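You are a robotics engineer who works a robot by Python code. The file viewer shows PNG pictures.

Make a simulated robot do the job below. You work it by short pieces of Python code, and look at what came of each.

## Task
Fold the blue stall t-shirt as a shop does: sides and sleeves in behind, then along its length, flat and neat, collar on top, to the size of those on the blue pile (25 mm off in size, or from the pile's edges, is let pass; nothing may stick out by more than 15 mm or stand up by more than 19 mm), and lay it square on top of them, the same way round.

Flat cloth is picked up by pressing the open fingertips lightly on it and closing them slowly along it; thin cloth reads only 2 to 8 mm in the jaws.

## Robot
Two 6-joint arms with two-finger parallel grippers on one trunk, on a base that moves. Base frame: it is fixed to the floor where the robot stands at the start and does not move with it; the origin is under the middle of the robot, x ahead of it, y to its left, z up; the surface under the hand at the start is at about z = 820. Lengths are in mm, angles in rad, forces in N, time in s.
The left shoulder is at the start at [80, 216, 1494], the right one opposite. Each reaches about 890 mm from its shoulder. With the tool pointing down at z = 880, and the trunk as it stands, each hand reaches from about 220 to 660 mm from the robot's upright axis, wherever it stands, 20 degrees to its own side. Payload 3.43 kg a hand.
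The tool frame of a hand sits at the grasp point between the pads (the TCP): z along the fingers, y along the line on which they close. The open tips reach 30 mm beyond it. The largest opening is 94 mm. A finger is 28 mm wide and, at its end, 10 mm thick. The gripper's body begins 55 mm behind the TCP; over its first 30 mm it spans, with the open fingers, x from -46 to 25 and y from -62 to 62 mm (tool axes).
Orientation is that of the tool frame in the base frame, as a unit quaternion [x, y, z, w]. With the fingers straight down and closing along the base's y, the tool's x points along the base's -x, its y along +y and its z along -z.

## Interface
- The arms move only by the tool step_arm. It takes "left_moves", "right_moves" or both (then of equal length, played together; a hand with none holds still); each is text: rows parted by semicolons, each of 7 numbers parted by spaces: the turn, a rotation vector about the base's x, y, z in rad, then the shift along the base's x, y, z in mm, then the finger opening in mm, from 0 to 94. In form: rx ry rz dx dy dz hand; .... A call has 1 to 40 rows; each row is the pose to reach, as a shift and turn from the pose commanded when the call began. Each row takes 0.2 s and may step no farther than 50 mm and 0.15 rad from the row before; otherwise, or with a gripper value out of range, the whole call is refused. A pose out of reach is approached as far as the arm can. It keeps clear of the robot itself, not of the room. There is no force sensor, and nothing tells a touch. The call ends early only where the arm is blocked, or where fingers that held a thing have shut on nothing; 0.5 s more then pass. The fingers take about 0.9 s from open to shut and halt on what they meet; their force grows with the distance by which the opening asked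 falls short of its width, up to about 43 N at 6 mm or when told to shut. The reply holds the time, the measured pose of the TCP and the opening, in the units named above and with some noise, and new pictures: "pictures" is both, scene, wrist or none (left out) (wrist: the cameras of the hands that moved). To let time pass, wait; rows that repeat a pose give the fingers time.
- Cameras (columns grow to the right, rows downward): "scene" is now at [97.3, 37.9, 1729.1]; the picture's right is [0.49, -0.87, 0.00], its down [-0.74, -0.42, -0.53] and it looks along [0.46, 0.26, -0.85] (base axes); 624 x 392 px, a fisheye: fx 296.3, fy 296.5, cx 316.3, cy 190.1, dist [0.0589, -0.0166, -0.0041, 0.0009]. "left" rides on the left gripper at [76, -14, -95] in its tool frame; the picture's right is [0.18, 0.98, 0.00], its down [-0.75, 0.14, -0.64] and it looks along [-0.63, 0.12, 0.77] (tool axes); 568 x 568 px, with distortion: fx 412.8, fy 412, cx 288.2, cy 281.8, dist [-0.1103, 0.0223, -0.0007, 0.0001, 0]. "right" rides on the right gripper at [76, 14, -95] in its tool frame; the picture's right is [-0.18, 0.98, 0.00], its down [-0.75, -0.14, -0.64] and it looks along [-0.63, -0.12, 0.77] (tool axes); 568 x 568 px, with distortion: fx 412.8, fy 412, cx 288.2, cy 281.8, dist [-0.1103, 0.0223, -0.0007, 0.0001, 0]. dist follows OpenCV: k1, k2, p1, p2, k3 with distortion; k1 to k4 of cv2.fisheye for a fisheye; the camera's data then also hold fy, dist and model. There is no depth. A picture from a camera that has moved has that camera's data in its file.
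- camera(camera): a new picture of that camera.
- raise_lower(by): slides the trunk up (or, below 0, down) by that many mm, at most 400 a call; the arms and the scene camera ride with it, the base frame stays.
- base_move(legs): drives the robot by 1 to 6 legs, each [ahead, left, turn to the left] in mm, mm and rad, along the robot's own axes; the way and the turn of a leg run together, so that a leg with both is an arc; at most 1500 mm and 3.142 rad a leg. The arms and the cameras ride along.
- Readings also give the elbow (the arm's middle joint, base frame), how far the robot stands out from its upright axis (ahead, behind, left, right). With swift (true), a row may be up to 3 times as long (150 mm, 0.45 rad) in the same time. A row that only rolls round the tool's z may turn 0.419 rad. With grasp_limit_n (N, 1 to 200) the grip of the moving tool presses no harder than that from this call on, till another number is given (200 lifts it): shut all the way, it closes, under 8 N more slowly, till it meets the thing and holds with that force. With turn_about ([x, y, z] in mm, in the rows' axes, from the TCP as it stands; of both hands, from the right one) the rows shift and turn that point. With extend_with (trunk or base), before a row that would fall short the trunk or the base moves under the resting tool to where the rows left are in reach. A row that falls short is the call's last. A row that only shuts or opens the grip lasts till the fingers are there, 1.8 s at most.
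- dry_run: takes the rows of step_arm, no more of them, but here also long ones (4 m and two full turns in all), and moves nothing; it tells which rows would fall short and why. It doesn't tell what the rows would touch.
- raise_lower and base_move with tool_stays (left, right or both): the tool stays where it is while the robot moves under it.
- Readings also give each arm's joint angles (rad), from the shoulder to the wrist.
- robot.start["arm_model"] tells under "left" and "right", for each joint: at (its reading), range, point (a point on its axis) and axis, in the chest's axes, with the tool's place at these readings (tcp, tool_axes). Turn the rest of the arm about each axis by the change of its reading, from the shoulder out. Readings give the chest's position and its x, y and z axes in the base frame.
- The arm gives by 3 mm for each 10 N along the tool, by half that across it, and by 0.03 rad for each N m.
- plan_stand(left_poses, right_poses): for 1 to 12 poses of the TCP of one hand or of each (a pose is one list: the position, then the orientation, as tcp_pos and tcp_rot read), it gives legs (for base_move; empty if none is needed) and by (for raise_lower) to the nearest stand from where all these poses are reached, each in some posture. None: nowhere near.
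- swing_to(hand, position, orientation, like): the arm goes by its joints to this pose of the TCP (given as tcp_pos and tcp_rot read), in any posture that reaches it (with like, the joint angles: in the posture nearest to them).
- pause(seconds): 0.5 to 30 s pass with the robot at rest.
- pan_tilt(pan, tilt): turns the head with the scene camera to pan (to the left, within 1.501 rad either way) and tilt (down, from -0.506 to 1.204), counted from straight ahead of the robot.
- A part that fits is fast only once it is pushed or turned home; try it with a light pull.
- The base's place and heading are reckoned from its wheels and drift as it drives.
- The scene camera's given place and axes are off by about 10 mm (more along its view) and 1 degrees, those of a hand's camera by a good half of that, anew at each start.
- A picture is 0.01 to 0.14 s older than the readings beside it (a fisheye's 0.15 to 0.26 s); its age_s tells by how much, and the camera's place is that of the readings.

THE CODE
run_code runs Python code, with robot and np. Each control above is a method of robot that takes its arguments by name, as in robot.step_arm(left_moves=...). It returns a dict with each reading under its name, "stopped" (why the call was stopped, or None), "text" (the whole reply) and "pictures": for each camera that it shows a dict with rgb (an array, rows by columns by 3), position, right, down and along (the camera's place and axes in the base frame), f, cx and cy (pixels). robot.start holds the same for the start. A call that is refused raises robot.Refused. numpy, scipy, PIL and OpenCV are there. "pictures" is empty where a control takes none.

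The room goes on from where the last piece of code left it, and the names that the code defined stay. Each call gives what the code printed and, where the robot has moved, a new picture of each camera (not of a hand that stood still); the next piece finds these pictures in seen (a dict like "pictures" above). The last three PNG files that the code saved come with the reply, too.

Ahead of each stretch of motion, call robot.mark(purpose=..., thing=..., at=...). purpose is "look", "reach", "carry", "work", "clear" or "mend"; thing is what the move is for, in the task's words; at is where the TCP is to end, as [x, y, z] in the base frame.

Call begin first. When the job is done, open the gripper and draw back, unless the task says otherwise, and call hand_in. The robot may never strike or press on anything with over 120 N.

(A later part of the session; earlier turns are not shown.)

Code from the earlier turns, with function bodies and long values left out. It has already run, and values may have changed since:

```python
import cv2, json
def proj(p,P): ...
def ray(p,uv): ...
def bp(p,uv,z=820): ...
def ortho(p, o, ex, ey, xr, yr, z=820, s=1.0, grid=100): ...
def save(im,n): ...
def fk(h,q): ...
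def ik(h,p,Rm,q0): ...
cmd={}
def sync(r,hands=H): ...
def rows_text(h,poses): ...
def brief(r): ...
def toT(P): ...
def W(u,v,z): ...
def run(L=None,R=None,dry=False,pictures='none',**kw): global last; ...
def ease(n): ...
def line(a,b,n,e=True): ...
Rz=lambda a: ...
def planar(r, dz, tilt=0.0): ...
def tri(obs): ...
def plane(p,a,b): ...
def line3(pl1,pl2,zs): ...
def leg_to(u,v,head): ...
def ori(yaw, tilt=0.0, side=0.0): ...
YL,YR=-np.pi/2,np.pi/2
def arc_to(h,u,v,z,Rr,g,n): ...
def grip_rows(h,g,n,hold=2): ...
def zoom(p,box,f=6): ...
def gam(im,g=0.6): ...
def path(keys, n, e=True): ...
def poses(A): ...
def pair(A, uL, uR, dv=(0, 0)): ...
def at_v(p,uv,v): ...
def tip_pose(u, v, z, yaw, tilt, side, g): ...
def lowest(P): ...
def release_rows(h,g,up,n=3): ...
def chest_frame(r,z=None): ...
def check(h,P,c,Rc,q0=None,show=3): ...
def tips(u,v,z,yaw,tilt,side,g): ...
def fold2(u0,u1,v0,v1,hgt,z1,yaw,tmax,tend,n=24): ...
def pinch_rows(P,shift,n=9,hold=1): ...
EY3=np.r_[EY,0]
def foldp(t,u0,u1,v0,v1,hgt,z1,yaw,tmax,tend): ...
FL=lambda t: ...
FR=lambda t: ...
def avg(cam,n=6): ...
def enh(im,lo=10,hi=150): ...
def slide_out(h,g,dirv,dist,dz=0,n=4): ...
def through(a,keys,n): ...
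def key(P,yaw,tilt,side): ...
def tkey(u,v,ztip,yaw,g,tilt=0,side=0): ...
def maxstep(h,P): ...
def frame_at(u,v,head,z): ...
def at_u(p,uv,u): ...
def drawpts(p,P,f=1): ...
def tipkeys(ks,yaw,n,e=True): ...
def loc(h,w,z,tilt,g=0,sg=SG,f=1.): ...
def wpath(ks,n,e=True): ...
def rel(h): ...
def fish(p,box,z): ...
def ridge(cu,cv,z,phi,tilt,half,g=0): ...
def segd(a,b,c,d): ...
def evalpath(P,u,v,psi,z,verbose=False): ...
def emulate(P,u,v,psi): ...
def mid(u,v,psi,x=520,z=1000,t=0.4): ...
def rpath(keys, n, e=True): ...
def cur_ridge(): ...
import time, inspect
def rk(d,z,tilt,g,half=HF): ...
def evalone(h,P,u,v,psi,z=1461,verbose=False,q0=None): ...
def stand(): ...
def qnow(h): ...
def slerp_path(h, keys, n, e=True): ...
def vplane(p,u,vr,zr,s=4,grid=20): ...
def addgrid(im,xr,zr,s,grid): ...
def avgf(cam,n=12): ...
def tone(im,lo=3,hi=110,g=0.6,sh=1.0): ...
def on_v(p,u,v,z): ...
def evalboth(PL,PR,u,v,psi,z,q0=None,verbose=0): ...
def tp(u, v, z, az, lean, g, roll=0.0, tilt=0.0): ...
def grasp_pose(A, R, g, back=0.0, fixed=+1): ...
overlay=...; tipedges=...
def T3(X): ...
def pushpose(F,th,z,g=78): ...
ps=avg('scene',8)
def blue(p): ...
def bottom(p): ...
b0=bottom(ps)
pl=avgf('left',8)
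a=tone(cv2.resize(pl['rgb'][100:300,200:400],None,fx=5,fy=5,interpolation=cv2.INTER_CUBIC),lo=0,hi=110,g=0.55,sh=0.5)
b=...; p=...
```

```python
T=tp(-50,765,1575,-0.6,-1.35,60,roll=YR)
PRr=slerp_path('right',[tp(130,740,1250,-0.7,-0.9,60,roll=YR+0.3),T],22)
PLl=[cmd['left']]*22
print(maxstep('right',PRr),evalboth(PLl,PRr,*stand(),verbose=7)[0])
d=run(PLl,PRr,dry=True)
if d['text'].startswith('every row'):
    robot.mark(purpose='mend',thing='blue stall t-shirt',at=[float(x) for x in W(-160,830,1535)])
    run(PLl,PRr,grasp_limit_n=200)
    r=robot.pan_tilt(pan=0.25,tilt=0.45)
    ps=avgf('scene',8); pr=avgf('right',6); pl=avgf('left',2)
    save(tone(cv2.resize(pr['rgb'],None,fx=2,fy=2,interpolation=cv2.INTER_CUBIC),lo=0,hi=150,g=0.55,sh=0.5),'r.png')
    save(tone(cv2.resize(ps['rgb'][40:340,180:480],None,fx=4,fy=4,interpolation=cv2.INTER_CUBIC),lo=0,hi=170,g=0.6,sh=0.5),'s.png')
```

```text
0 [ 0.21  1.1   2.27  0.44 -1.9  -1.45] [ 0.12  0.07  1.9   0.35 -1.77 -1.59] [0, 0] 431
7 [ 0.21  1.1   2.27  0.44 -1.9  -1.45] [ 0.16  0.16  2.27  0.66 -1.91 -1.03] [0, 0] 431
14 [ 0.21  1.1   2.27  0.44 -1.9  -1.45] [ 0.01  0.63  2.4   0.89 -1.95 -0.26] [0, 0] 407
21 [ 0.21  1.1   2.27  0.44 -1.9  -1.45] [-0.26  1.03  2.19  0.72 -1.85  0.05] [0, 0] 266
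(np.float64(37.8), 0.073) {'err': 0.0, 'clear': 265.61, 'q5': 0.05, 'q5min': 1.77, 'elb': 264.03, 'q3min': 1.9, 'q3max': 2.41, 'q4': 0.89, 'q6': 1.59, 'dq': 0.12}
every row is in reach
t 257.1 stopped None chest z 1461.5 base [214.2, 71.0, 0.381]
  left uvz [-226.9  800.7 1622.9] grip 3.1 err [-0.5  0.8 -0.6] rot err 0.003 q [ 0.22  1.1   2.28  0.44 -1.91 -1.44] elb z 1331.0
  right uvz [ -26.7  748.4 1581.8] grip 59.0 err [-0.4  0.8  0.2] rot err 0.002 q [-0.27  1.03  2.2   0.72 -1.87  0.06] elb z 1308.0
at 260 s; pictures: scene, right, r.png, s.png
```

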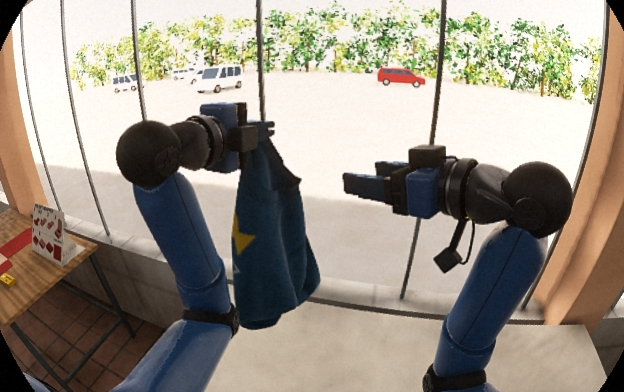

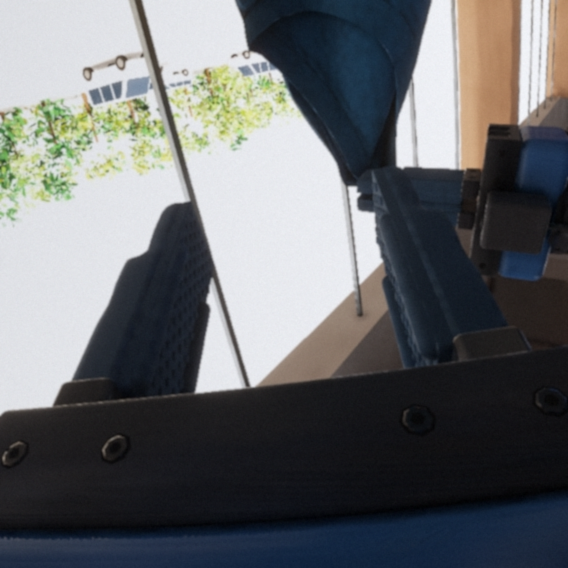

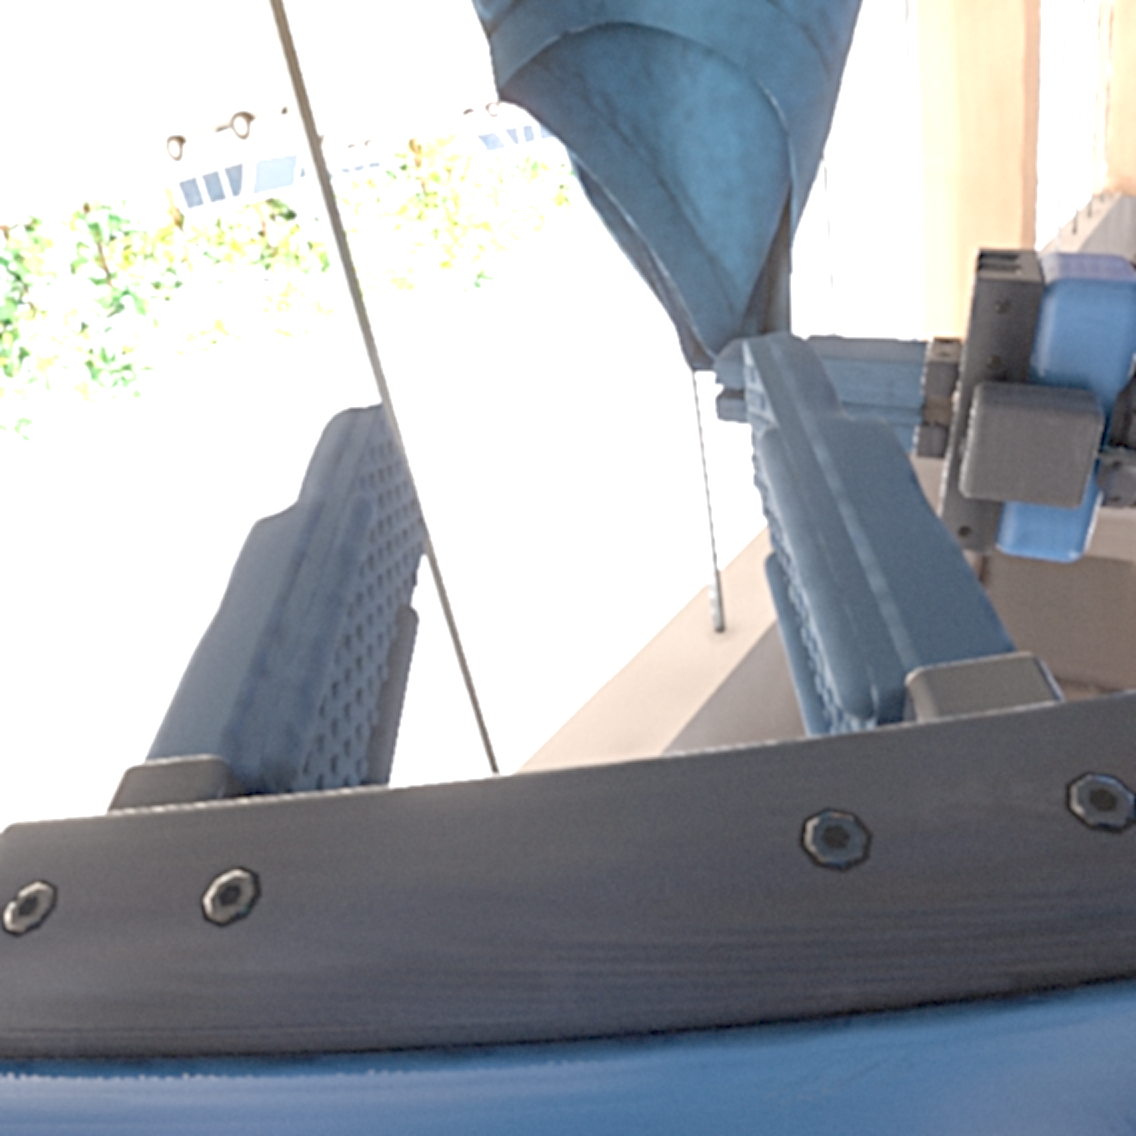

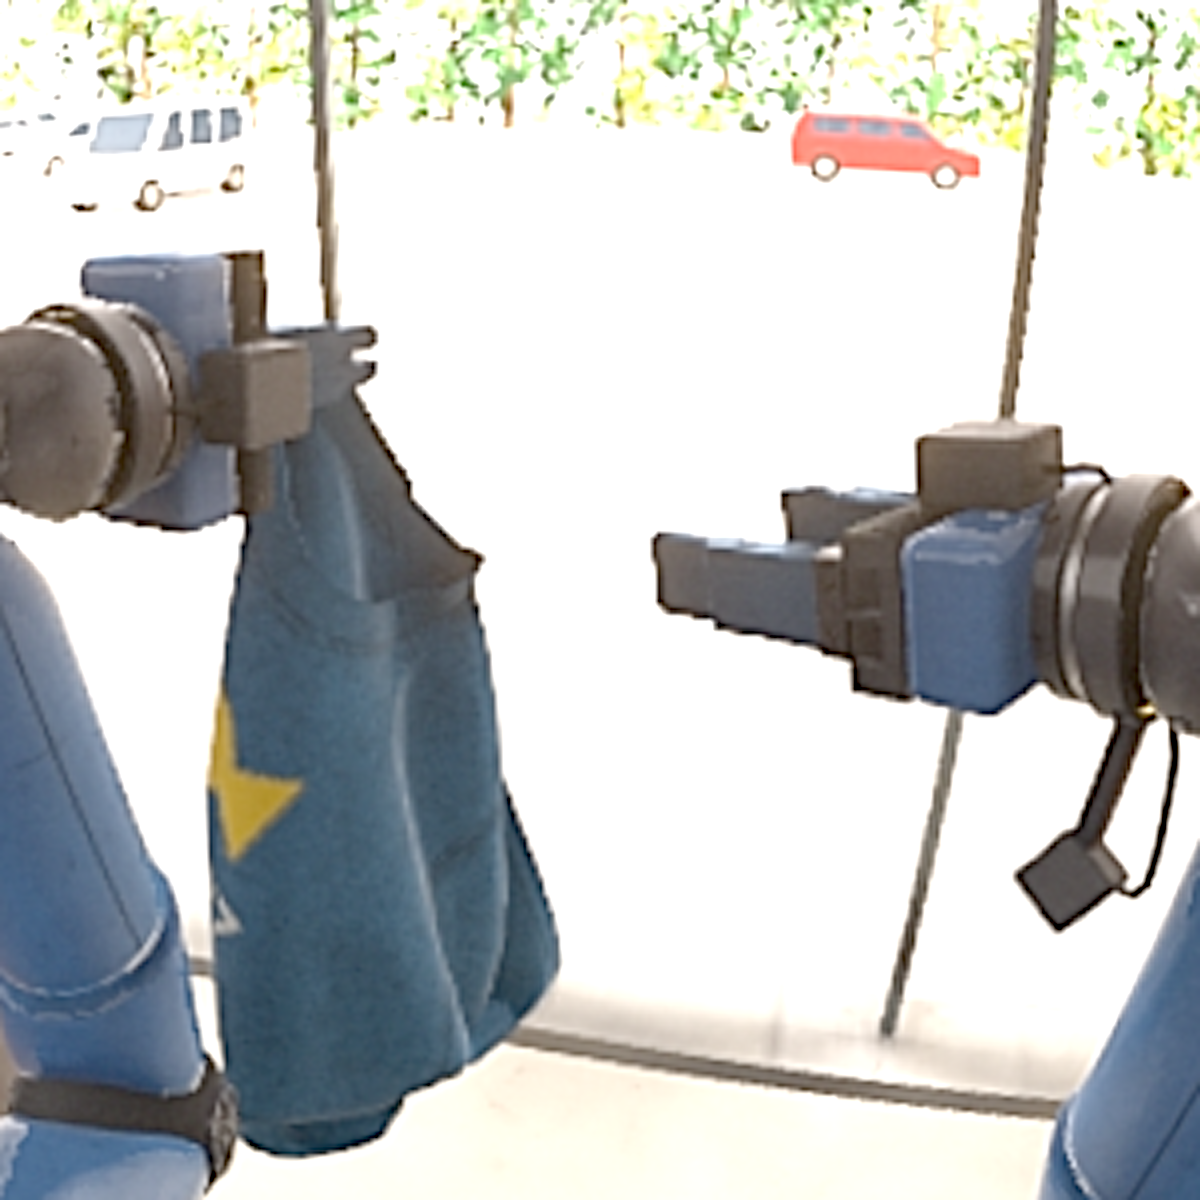

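```python
v6=dict(s=ps,r=pr)
X,e=tri([(pr,(249.5,49)),(ps,(300.3,179.6))]); print('tip',T3(X),e); TIP=X
print('L tips',T3(cmd['left'][0]+cmd['left'][1].apply([0,0,30])))
# epipolar matching of the back neckline: right-cam pixel -> candidate scene pixels
def epi(pa,px,pb,ds):
    d=ray(pa,[px])[0]; d=d/np.linalg.norm(d); return [(T3(pa['position']+d*t),np.round((proj(pb,pa['position']+d*t)-[180,40]+0.5)*4)) for t in ds]
D=np.linalg.norm(X-pr['position']); print(D)
for name,px in (('back neck 1',(270,60)),('back neck 2',(300,97)),('front band inner',(275,22)),('front band inner2',(310,12)),('seam',(240,8))):
    print(name); 
    for a,b in epi(pr,px,ps,D+np.array([-45,-30,-15,0,15])): print('   ',a,b)
```

```text
tip [-183.3  885.  1506.5] [1.1, 1.1]
L tips [-220.  830. 1620.]
318.1172985818628
back neck 1
    [-156.9  847.1 1516.9] [511. 579.]
    [-168.6  856.5 1516.3] [493. 570.]
    [-180.3  865.8 1515.7] [476. 561.]
    [-192.   875.2 1515.1] [459. 552.]
    [-203.7  884.6 1514.5] [443. 544.]
back neck 2
    [-165.4  835.8 1540.9] [486. 539.]
    [-177.6  844.6 1541.6] [466. 528.]
    [-189.7  853.3 1542.3] [447. 518.]
    [-201.9  862.1 1543. ] [429. 508.]
    [-214.1  870.8 1543.7] [412. 498.]
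front band inner
    [-159.9  840.8 1497.3] [502. 622.]
    [-171.8  849.8 1495.6] [484. 614.]
    [-183.7  858.9 1493.9] [466. 606.]
    [-195.5  867.9 1492.3] [449. 599.]
    [-207.4  876.9 1490.6] [433. 592.]
front band inner2
    [-171.7  823.8 1495.8] [467. 638.]
    [-184.2  831.9 1494. ] [447. 630.]
    [-196.7  839.9 1492.2] [428. 623.]
    [-209.2  848.  1490.5] [410. 616.]
    [-221.7  856.1 1488.7] [393. 610.]
seam
    [-147.3  854.  1486.7] [535. 632.]
    [-158.5  863.8 1484.5] [518. 625.]
    [-169.7  873.5 1482.2] [502. 618.]
    [-180.8  883.3 1479.9] [487. 611.]
    [-192.   893.  1477.6] [472. 605.]
at 260 s; pictures: none, as the robot has not moved
```

```python
GR=tp(-202,878,1500,0.2,-1.25,38,roll=YR)
preR=(GR[0]-GR[1].apply([0,0,55]),GR[1],38)
PRr=slerp_path('right',[tp(-90,860,1545,-0.1,-1.3,45,roll=YR),preR],12)
print(maxstep('right',PRr),evalboth([cmd['left']]*13,PRr+[GR],*stand(),verbose=6)[0])
d=run(None,PRr+[GR],dry=True)
if d['text'].startswith('every row'):
    run(None,PRr)
    ps=avgf('scene',6); pr=avgf('right',6)
    im=tone(cv2.resize(pr['rgb'],None,fx=2,fy=2,interpolation=cv2.INTER_CUBIC),lo=0,hi=150,g=0.55,sh=0.5)
    save(overlay(pr,tipedges(GR)+[TIP],im=im),'r.png')
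```

```text
0 [ 0.21  1.1   2.27  0.44 -1.9  -1.45] [-0.24  1.03  2.14  0.78 -1.81  0.02] [0, 0] 266
6 [ 0.21  1.1   2.27  0.44 -1.9  -1.45] [-0.17  1.16  1.46  1.2  -1.67 -0.5 ] [0, 0] 268
12 [ 0.21  1.1   2.27  0.44 -1.9  -1.45] [-0.33  1.4   0.73  1.23 -1.63 -1.  ] [0, 0] 221
(np.float64(19.8), 0.086) {'err': 0.0, 'clear': 221.15, 'q5': 0.11, 'q5min': 1.63, 'elb': 423.42, 'q3min': 0.73, 'q3max': 2.27, 'q4': 1.28, 'q6': 1.45, 'dq': 0.15}
every row is in reach
t 263.7 stopped None chest z 1461.5 base [214.2, 71.0, 0.381]
  left uvz [-226.   800.7 1623.1] grip 3.1 err [-0.1 -0.  -0.4] rot err 0.003 q [ 0.22  1.1   2.28  0.44 -1.91 -1.44] elb z 1331.0
  right uvz [-122.7  894.1 1527. ] grip 37.1 err [ 0.2 -0.2  0.2] rot err 0.006 q [-0.25  1.4   0.8   1.28 -1.71 -0.96] elb z 1435.0
at 264 s; pictures: scene, right, r.png
```

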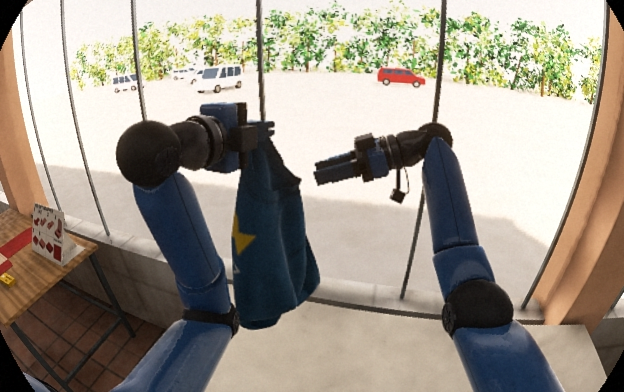

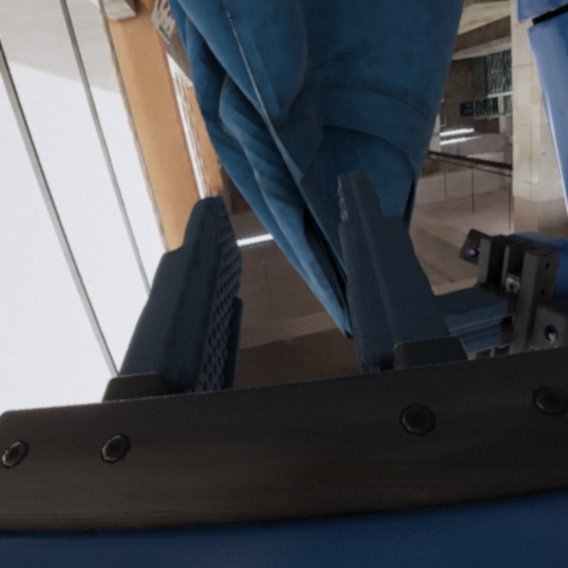

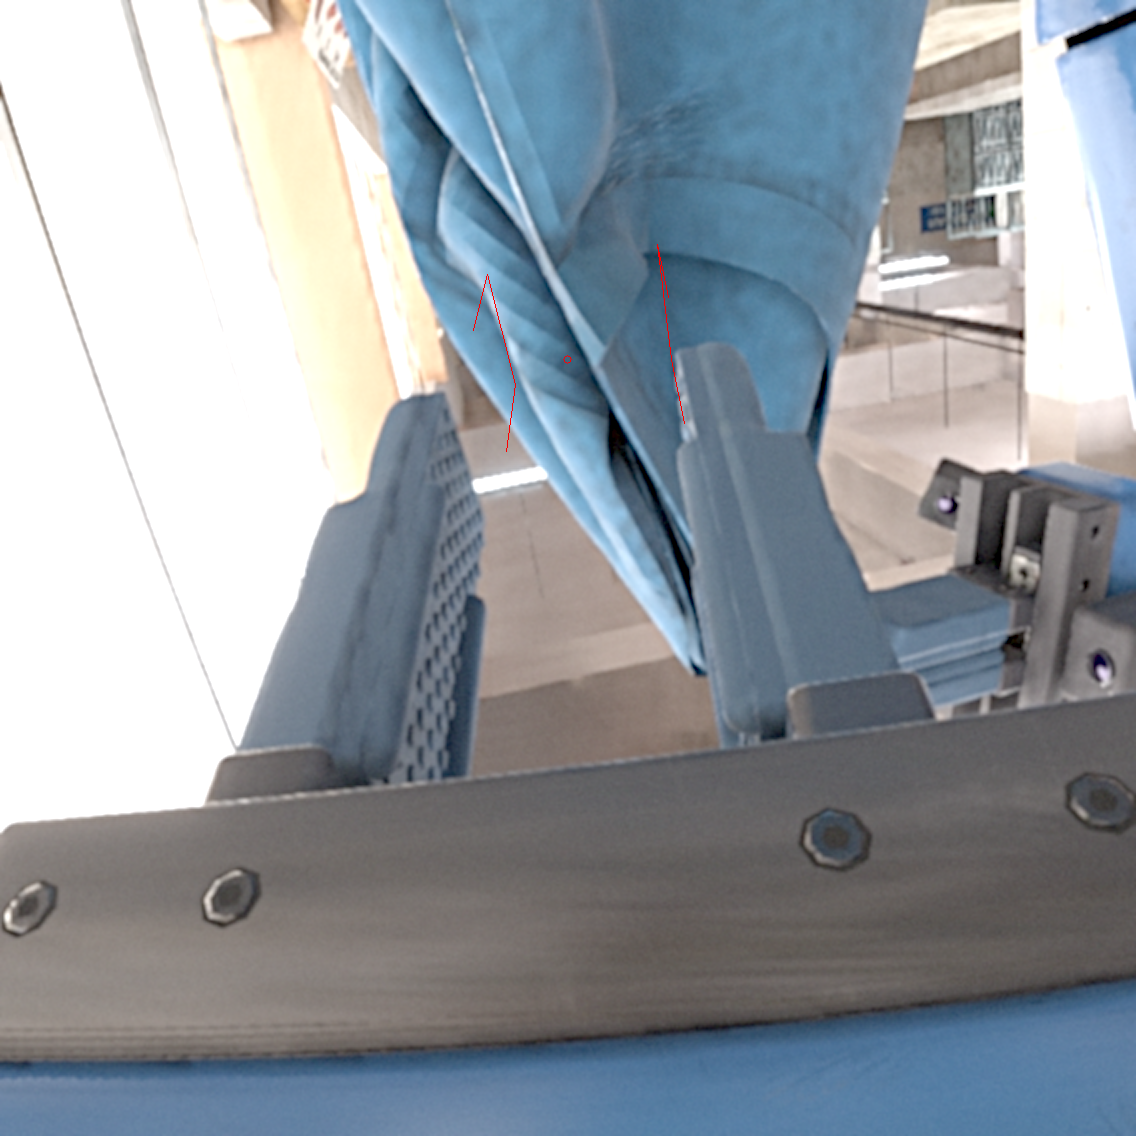

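```python
X,e=tri([(v6['r'],(249.5,49)),(pr,(300,184))]); print('tip',T3(X),e)
Rg=GR[1]; tp_=GR[0]+Rg.apply([0,0,30])
loc=lambda X: np.round(Rg.inv().apply(X-tp_),1)
print('tip in finger frame',loc(X))
# hem pixels in the present view -> where they would fall in the first view
for name,px in (('flap edge a',(260,190)),('flap edge b',(235,140)),('flap edge c',(219,108)),('outer a',(270,235)),('outer b',(235,180))):
    d=ray(pr,[px])[0]; d/=np.linalg.norm(d); print(name,[(loc(pr['position']+d*t).round().tolist(),(proj(v6['r'],pr['position']+d*t)*2).round().tolist()) for t in (170,190,210,230,250)])
```

```text
tip [-176.9  879.  1507.4] [1.3, 1.3]
tip in finger frame [  0.7   4.  -25.9]
flap edge a [([2.0, -12.0, -30.0], [463.0, 113.0]), ([-7.0, -15.0, -12.0], [503.0, 116.0]), ([-16.0, -18.0, 6.0], [540.0, 119.0]), ([-25.0, -21.0, 23.0], [574.0, 122.0]), ([-34.0, -24.0, 41.0], [606.0, 124.0])]
flap edge b [([21.0, -18.0, -23.0], [441.0, 52.0]), ([15.0, -22.0, -4.0], [481.0, 51.0]), ([8.0, -26.0, 14.0], [517.0, 50.0]), ([2.0, -30.0, 33.0], [550.0, 49.0]), ([-5.0, -33.0, 52.0], [580.0, 49.0])]
flap edge c [([34.0, -22.0, -19.0], [425.0, 15.0]), ([28.0, -26.0, -0.0], [464.0, 11.0]), ([24.0, -30.0, 18.0], [499.0, 8.0]), ([18.0, -34.0, 37.0], [531.0, 5.0]), ([13.0, -38.0, 56.0], [561.0, 2.0])]
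outer a [([-15.0, -11.0, -39.0], [468.0, 169.0]), ([-25.0, -14.0, -22.0], [508.0, 175.0]), ([-36.0, -17.0, -6.0], [545.0, 182.0]), ([-47.0, -20.0, 11.0], [579.0, 187.0]), ([-58.0, -23.0, 28.0], [610.0, 193.0])]
outer b [([7.0, -21.0, -29.0], [443.0, 101.0]), ([-1.0, -26.0, -11.0], [482.0, 103.0]), ([-9.0, -30.0, 7.0], [517.0, 105.0]), ([-17.0, -34.0, 25.0], [549.0, 106.0]), ([-25.0, -38.0, 42.0], [579.0, 108.0])]
at 264 s; pictures: none, as the robot has not moved
```

```python
G2=(GR[0]+Rg.apply([0,4.5,-3]),Rg,32)
P=line(cmd['right'],G2,4)+[(G2[0],Rg,0)]
robot.mark(purpose='mend',thing='blue stall t-shirt',at=[float(x) for x in G2[0]])
run(None,P,grasp_limit_n=200)
pr=avgf('right',4)
save(tone(cv2.resize(pr['rgb'],None,fx=2,fy=2,interpolation=cv2.INTER_CUBIC),lo=0,hi=150,g=0.55,sh=0.5),'r.png')
```

```text
t 265.4 stopped None chest z 1461.5 base [214.2, 71.0, 0.381]
  left uvz [-226.4  800.8 1623. ] grip 3.1 err [-0.2  0.4 -0.5] rot err 0.003 q [ 0.22  1.1   2.28  0.44 -1.91 -1.44] elb z 1331.0
  right uvz [-170.   880.1 1510. ] grip 2.5 err [ 0.4 -0.2 -0.4] rot err 0.003 q [-0.33  1.36  0.83  1.24 -1.65 -0.95] elb z 1421.0
at 266 s; pictures: scene, right, r.png
```

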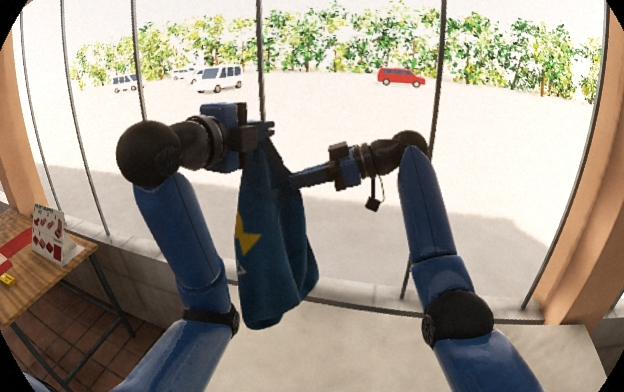

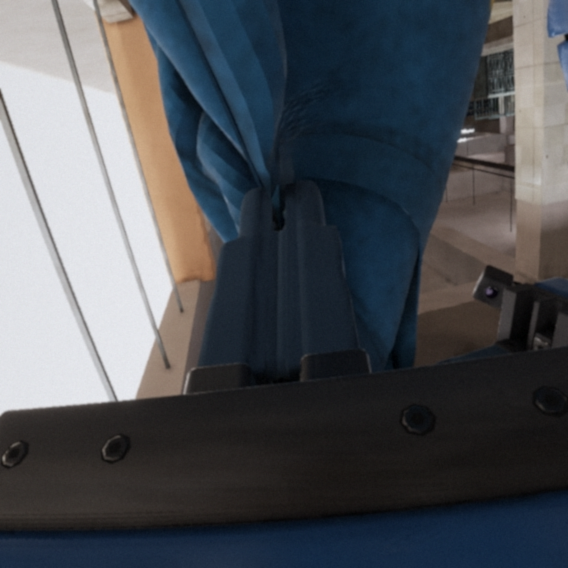

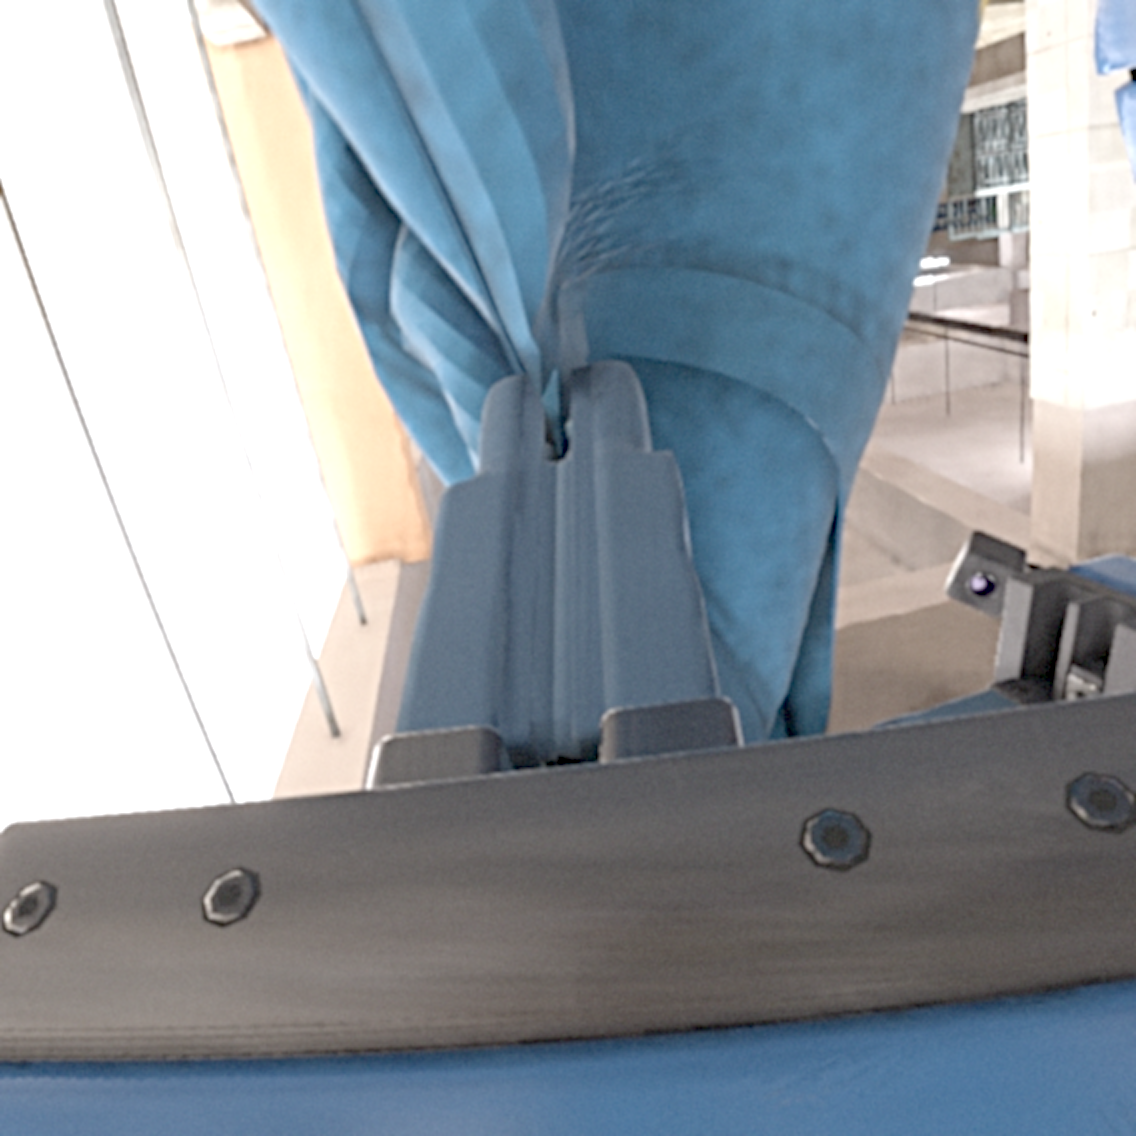

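```python
L1=tips(-205,835,1600,YL,1.4,0.25,0); R1=tp(-95,860,1600,0,-1.25,0,roll=YR)
A_L=slerp_path('left',[L1],7); A_R=slerp_path('right',[R1],7)
A_L+=[(L1[0],L1[1],45)]; A_R+=[R1]
kl,kr=cmd['left'],cmd['right']; cmd['left'],cmd['right']=A_L[-1],A_R[-1]
B_L=slerp_path('left',[tips(-245,780,1600,YL,1.35,0.3,50),tp(-250,775,1560,0.5,1.35,55,roll=YL)],16)
B_R=slerp_path('right',[tp(10,850,1640,-0.15,-1.25,0,roll=YR)],16)
cmd['left'],cmd['right']=kl,kr
PLl,PRr=A_L+B_L,A_R+B_R
print(maxstep('left',PLl),maxstep('right',PRr),evalboth(PLl,PRr,*stand(),verbose=6)[0])
d=run(PLl,PRr,dry=True)
if d['text'].startswith('every row'):
    robot.mark(purpose='mend',thing='blue stall t-shirt',at=[float(x) for x in PRr[-1][0]])
    run(PLl,PRr)
    ps=avgf('scene',8); pl=avgf('left',6)
    save(tone(cv2.resize(pl['rgb'],None,fx=2,fy=2,interpolation=cv2.INTER_CUBIC),lo=0,hi=150,g=0.55,sh=0.5),'l.png')
    save(tone(cv2.resize(ps['rgb'][80:392,240:540],None,fx=4,fy=4,interpolation=cv2.INTER_CUBIC),lo=0,hi=170,g=0.6,sh=0.5),'s.png')
```

```text
0 [ 0.21  1.1   2.27  0.44 -1.9  -1.45] [-0.31  1.37  0.85  1.23 -1.66 -0.92] [0, 0] 218
6 [ 0.19  1.07  2.26  0.47 -1.91 -1.44] [-0.18  1.37  1.21  1.25 -1.75 -0.56] [0, 0] 247
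12 [ 0.45  1.13  2.29  0.88 -2.01 -1.23] [-0.13  1.37  1.27  1.26 -1.77 -0.51] [1, 0] 338
18 [ 0.57  1.14  2.02  1.33 -1.95 -0.7 ] [-0.05  1.37  1.36  1.3  -1.8  -0.42] [0, 0] 404
23 [ 0.6   1.04  1.88  1.62 -1.81 -0.23] [ 0.01  1.38  1.39  1.32 -1.82 -0.37] [0, 0] 431
(np.float64(26.1), 0.163) (np.float64(26.5), 0.037) {'err': 1.26, 'clear': 217.35, 'q5': -0.0, 'q5min': 1.66, 'elb': 437.11, 'q3min': 0.85, 'q3max': 2.34, 'q4': 1.62, 'q6': 1.45, 'dq': 0.11}
every row is in reach
Traceback (most recent call last):
  File "code104", line 13, in <module>
    run(PLl,PRr)
    ~~~^^^^^^^^^
  File "code6", line 28, in run
    r=robot.step_arm(pictures=pictures,**a,**kw)
Refused: row 19 steps farther than a row can; nothing moved
at 267 s; pictures: scene
```

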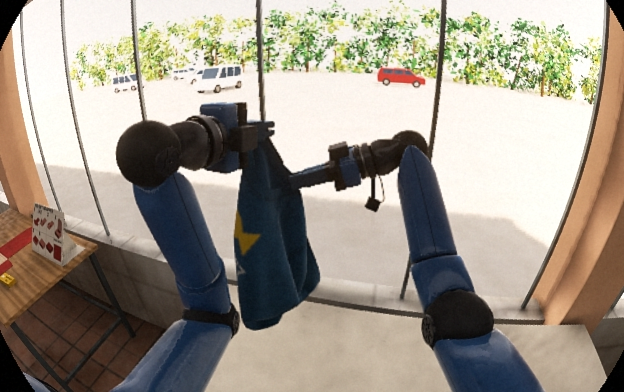

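```python
def chain(h,start,keys,n,e=True):
    k=cmd[h]; cmd[h]=start
    try: return slerp_path(h,keys,n,e)
    finally: cmd[h]=k
def go(PL,PR,**kw):
    for h,P in (('left',PL),('right',PR)):
        if P is not None:
            s=maxstep(h,P)
            if s[0]>49.9 or s[1]>0.149: print('too coarse',h,s); return None
    d=run(PL,PR,dry=True)
    if not d['text'].startswith('every row'): return None
    return run(PL,PR,**kw)
B_L=chain('left',A_L[-1],[tips(-245,795,1595,YL,1.38,0.3,50),tp(-250,785,1555,0.5,1.38,55,roll=YL)],19)
B_R=chain('right',A_R[-1],[tp(10,850,1640,-0.15,-1.25,0,roll=YR)],19)
if go(A_L+B_L,A_R+B_R):
    ps=avgf('scene',8); pl=avgf('left',6)
    save(tone(cv2.resize(pl['rgb'],None,fx=2,fy=2,interpolation=cv2.INTER_CUBIC),lo=0,hi=150,g=0.55,sh=0.5),'l.png')
    save(tone(cv2.resize(ps['rgb'][80:392,240:540],None,fx=4,fy=4,interpolation=cv2.INTER_CUBIC),lo=0,hi=170,g=0.6,sh=0.5),'s.png')
```

```text
every row is in reach
t 273.3 stopped None chest z 1461.5 base [214.2, 71.0, 0.381]
  left uvz [-276.4  770.8 1559.8] grip 54.2 err [-0.3  0.5 -0.9] rot err 0.004 q [ 0.6   1.01  1.88  1.62 -1.78 -0.26] elb z 1300.0
  right uvz [  38.7  846.3 1649.4] grip 2.3 err [ 0.8 -0.3 -0.1] rot err 0.005 q [ 0.01  1.38  1.42  1.32 -1.82 -0.36] elb z 1429.0
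at 274 s; pictures: scene, right, left, l.png, s.png
```

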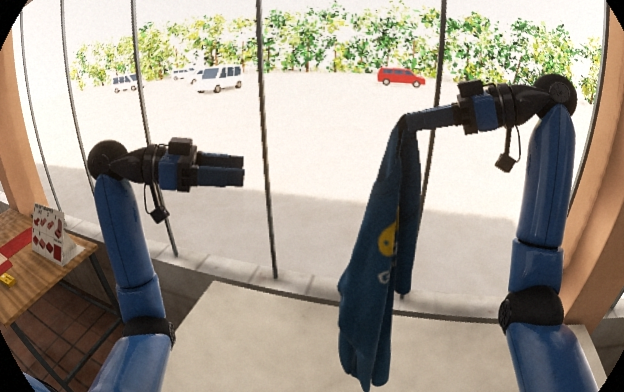

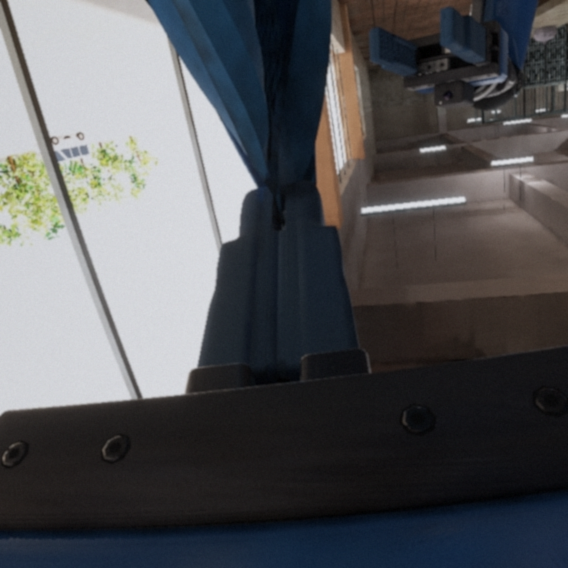

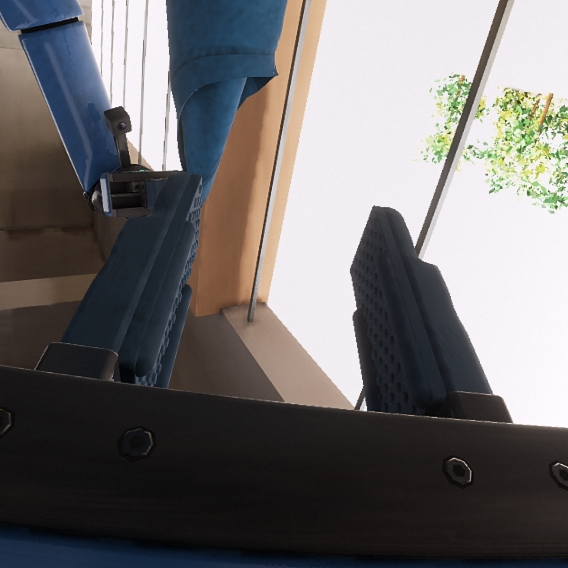

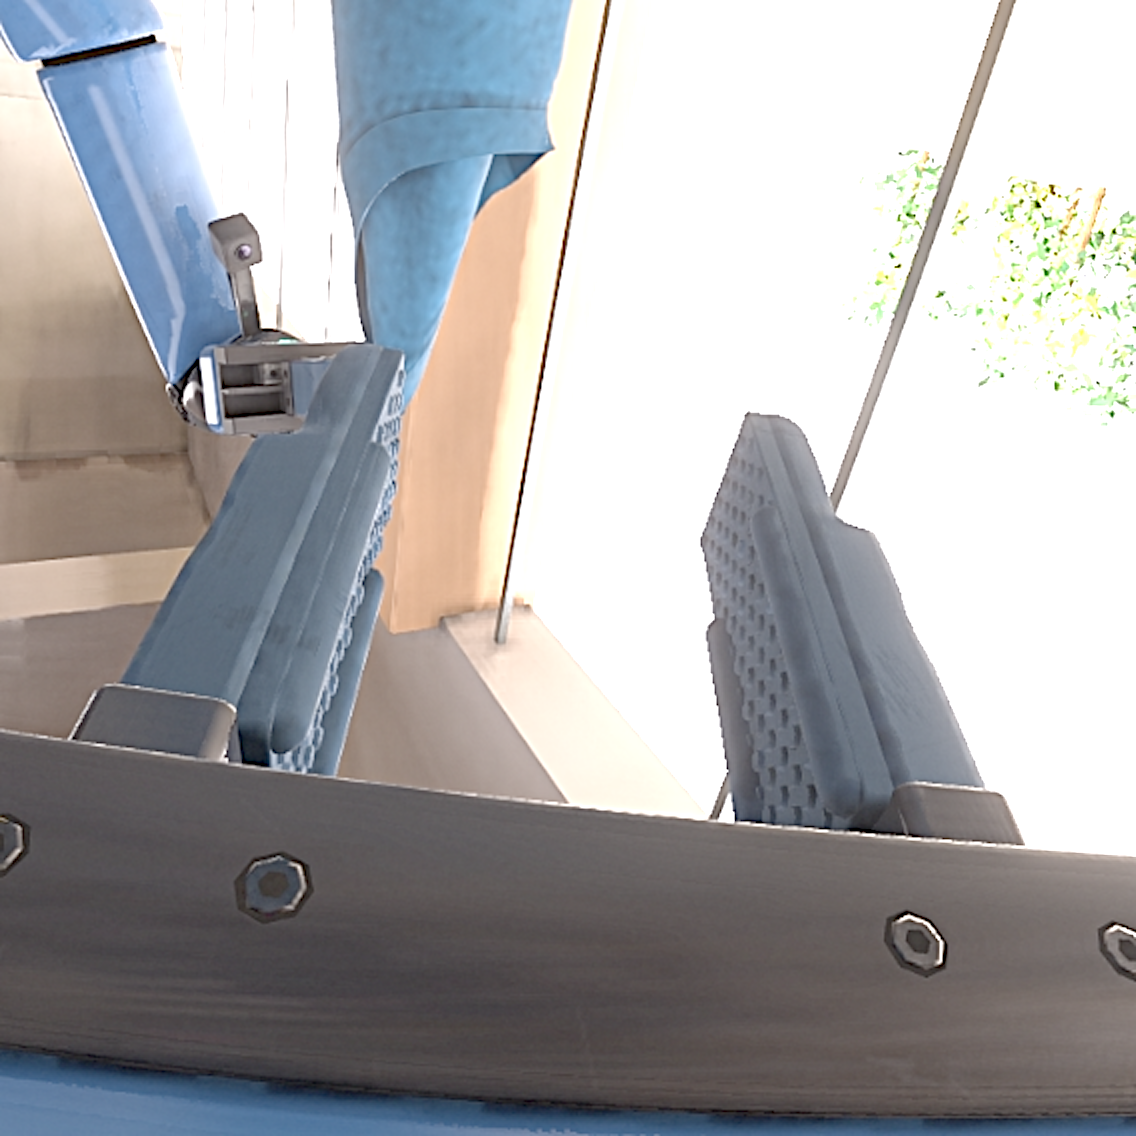

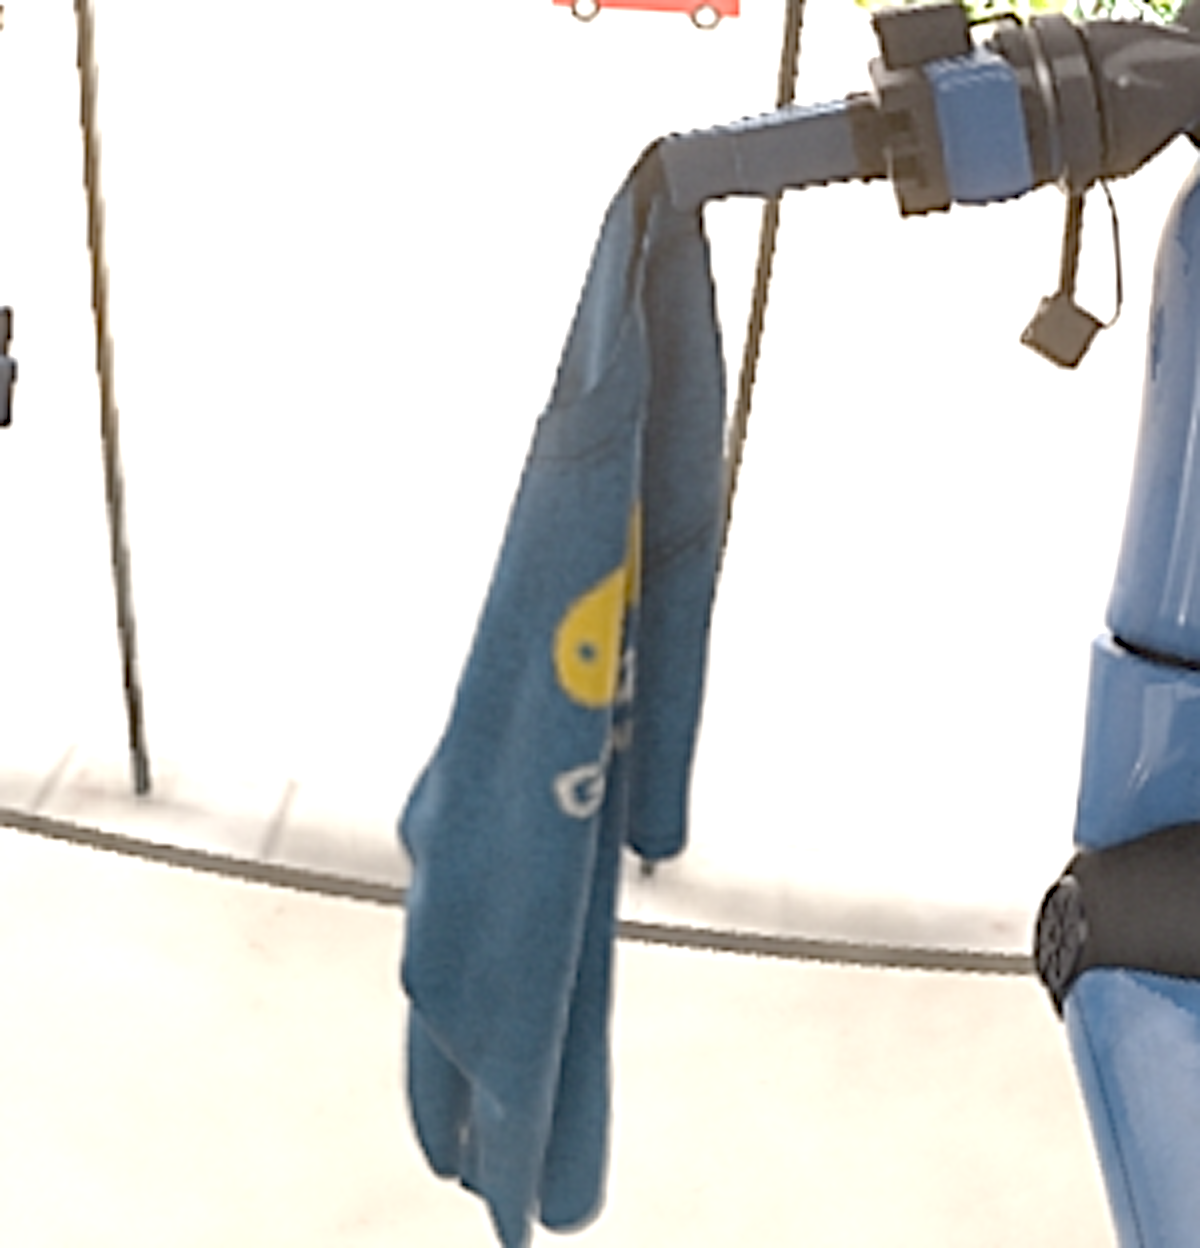

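```python
v7=dict(s=ps,l=pl)
for name,px in (('tip',(276,75)),('band end',(273,54)),('band mid',(220,81)),('band turn',(182,107))):
    d=ray(pl,[px])[0]; d/=np.linalg.norm(d)
    print(name,[(T3(pl['position']+d*t).round().tolist(),((proj(ps,pl['position']+d*t)-[240,80]+0.5)*4).round().tolist()) for t in (320,340,360,380,400)])
```

```text
tip [([-86.0, 864.0, 1515.0], [425.0, 424.0]), ([-69.0, 874.0, 1516.0], [465.0, 418.0]), ([-51.0, 884.0, 1516.0], [503.0, 412.0]), ([-34.0, 894.0, 1517.0], [541.0, 407.0]), ([-17.0, 904.0, 1518.0], [578.0, 401.0])]
band end [([-84.0, 860.0, 1502.0], [428.0, 453.0]), ([-66.0, 870.0, 1502.0], [467.0, 449.0]), ([-49.0, 880.0, 1502.0], [506.0, 444.0]), ([-31.0, 889.0, 1502.0], [543.0, 440.0]), ([-14.0, 899.0, 1501.0], [580.0, 436.0])]
band mid [([-70.0, 830.0, 1526.0], [450.0, 439.0]), ([-51.0, 837.0, 1527.0], [494.0, 433.0]), ([-33.0, 845.0, 1528.0], [537.0, 428.0]), ([-14.0, 853.0, 1530.0], [580.0, 422.0]), ([4.0, 860.0, 1531.0], [621.0, 417.0])]
band turn [([-63.0, 806.0, 1547.0], [461.0, 418.0]), ([-44.0, 812.0, 1549.0], [508.0, 411.0]), ([-25.0, 818.0, 1552.0], [555.0, 404.0]), ([-6.0, 824.0, 1555.0], [601.0, 397.0]), ([12.0, 831.0, 1557.0], [646.0, 390.0])]
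at 274 s; pictures: none, as the robot has not moved
```

```python
off=np.array([-41,46.]); 
for (u,v,z) in ((40,800,1620),(40,760,1620),(40,840,1600),(0,800,1620),(80,800,1620)):
  for azr,azl,ln in ((0.35,-0.1,1.45),(0.5,-0.2,1.5),(0.6,-0.3,1.55)):
    a=azr+0.15; o=np.array([[np.cos(a),-np.sin(a)],[np.sin(a),np.cos(a)]])@off
    Rr=tp(u,v,z,azr,-ln,0,roll=YR); Ll=tp(u+o[0]+20,v+o[1]-10,z-130,azl,1.45,50,roll=YL); Lp=(Ll[0]-Ll[1].apply([0,0,60]),Ll[1],50)
    w,_=evalboth([Lp,Ll],[Rr,Rr],*stand()); print((u,v,z),azr,azl,{k:w[k] for k in('err','q5','q3min','q4')})
```

```text
(40, 800, 1620) 0.35 -0.1 {'err': 0.0, 'q5': 0.11, 'q3min': 1.19, 'q4': 1.83}
(40, 800, 1620) 0.5 -0.2 {'err': 0.0, 'q5': 0.03, 'q3min': 1.01, 'q4': 1.92}
(40, 800, 1620) 0.6 -0.3 {'err': 5.23, 'q5': -0.0, 'q3min': 0.91, 'q4': 1.99}
(40, 760, 1620) 0.35 -0.1 {'err': 0.0, 'q5': 0.14, 'q3min': 1.41, 'q4': 1.88}
(40, 760, 1620) 0.5 -0.2 {'err': 0.0, 'q5': 0.09, 'q3min': 1.26, 'q4': 1.98}
(40, 760, 1620) 0.6 -0.3 {'err': 0.0, 'q5': 0.05, 'q3min': 1.16, 'q4': 2.06}
(40, 840, 1600) 0.35 -0.1 {'err': 0.0, 'q5': 0.07, 'q3min': 0.96, 'q4': 1.77}
(40, 840, 1600) 0.5 -0.2 {'err': 7.91, 'q5': -0.0, 'q3min': 0.77, 'q4': 1.84}
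(40, 840, 1600) 0.6 -0.3 {'err': 23.74, 'q5': -0.0, 'q3min': 0.74, 'q4': 1.92}
(0, 800, 1620) 0.35 -0.1 {'err': 0.0, 'q5': 0.14, 'q3min': 1.2, 'q4': 1.78}
(0, 800, 1620) 0.5 -0.2 {'err': 0.0, 'q5': 0.07, 'q3min': 1.0, 'q4': 1.87}
(0, 800, 1620) 0.6 -0.3 {'err': 0.41, 'q5': -0.0, 'q3min': 0.86, 'q4': 1.93}
(80, 800, 1620) 0.35 -0.1 {'err': 0.0, 'q5': 0.06, 'q3min': 1.17, 'q4': 1.89}
(80, 800, 1620) 0.5 -0.2 {'err': 3.83, 'q5': -0.0, 'q3min': 1.01, 'q4': 1.98}
(80, 800, 1620) 0.6 -0.3 {'err': 15.53, 'q5': -0.0, 'q3min': 0.97, 'q4': 2.05}
at 274 s; pictures: none, as the robot has not moved
```

```python
a=0.65; o=np.array([[np.cos(a),-np.sin(a)],[np.sin(a),np.cos(a)]])@off
Rr=tp(30,780,1635,0.5,-1.45,0,roll=YR); Ll=tp(30+o[0]+18,780+o[1]-10,1635-130,-0.15,1.45,55,roll=YL); Lp=(Ll[0]-Ll[1].apply([0,0,75]),Ll[1],55)
robot.mark(purpose='mend',thing='blue stall t-shirt',at=[float(x) for x in Ll[0]])
if go(slerp_path('left',[Lp],10),slerp_path('right',[Rr],10)):
    time.sleep(1.0)
    ps=avgf('scene',8); pl=avgf('left',6)
    im=tone(cv2.resize(pl['rgb'],None,fx=2,fy=2,interpolation=cv2.INTER_CUBIC),lo=0,hi=150,g=0.55,sh=0.5)
    save(overlay(pl,tipedges(Ll),im=im),'l.png')
    save(tone(cv2.resize(ps['rgb'][80:280,300:500],None,fx=6,fy=6,interpolation=cv2.INTER_CUBIC),lo=0,hi=170,g=0.6,sh=0.5),'s.png')
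```

```text
every row is in reach
t 277.4 stopped None chest z 1461.5 base [214.2, 71.0, 0.381]
  left uvz [-115.7  797.2 1517.1] grip 54.2 err [-0.2  0.  -0.6] rot err 0.005 q [ 0.22  1.    1.56  1.81 -1.87 -0.56] elb z 1298.0
  right uvz [  56.4  794.2 1638.7] grip 2.3 err [ 0.  -0.3  0.1] rot err 0.004 q [ 0.01  1.38  1.13  1.92 -1.96 -0.59] elb z 1429.0
at 279 s; pictures: scene, right, left, l.png, s.png
```

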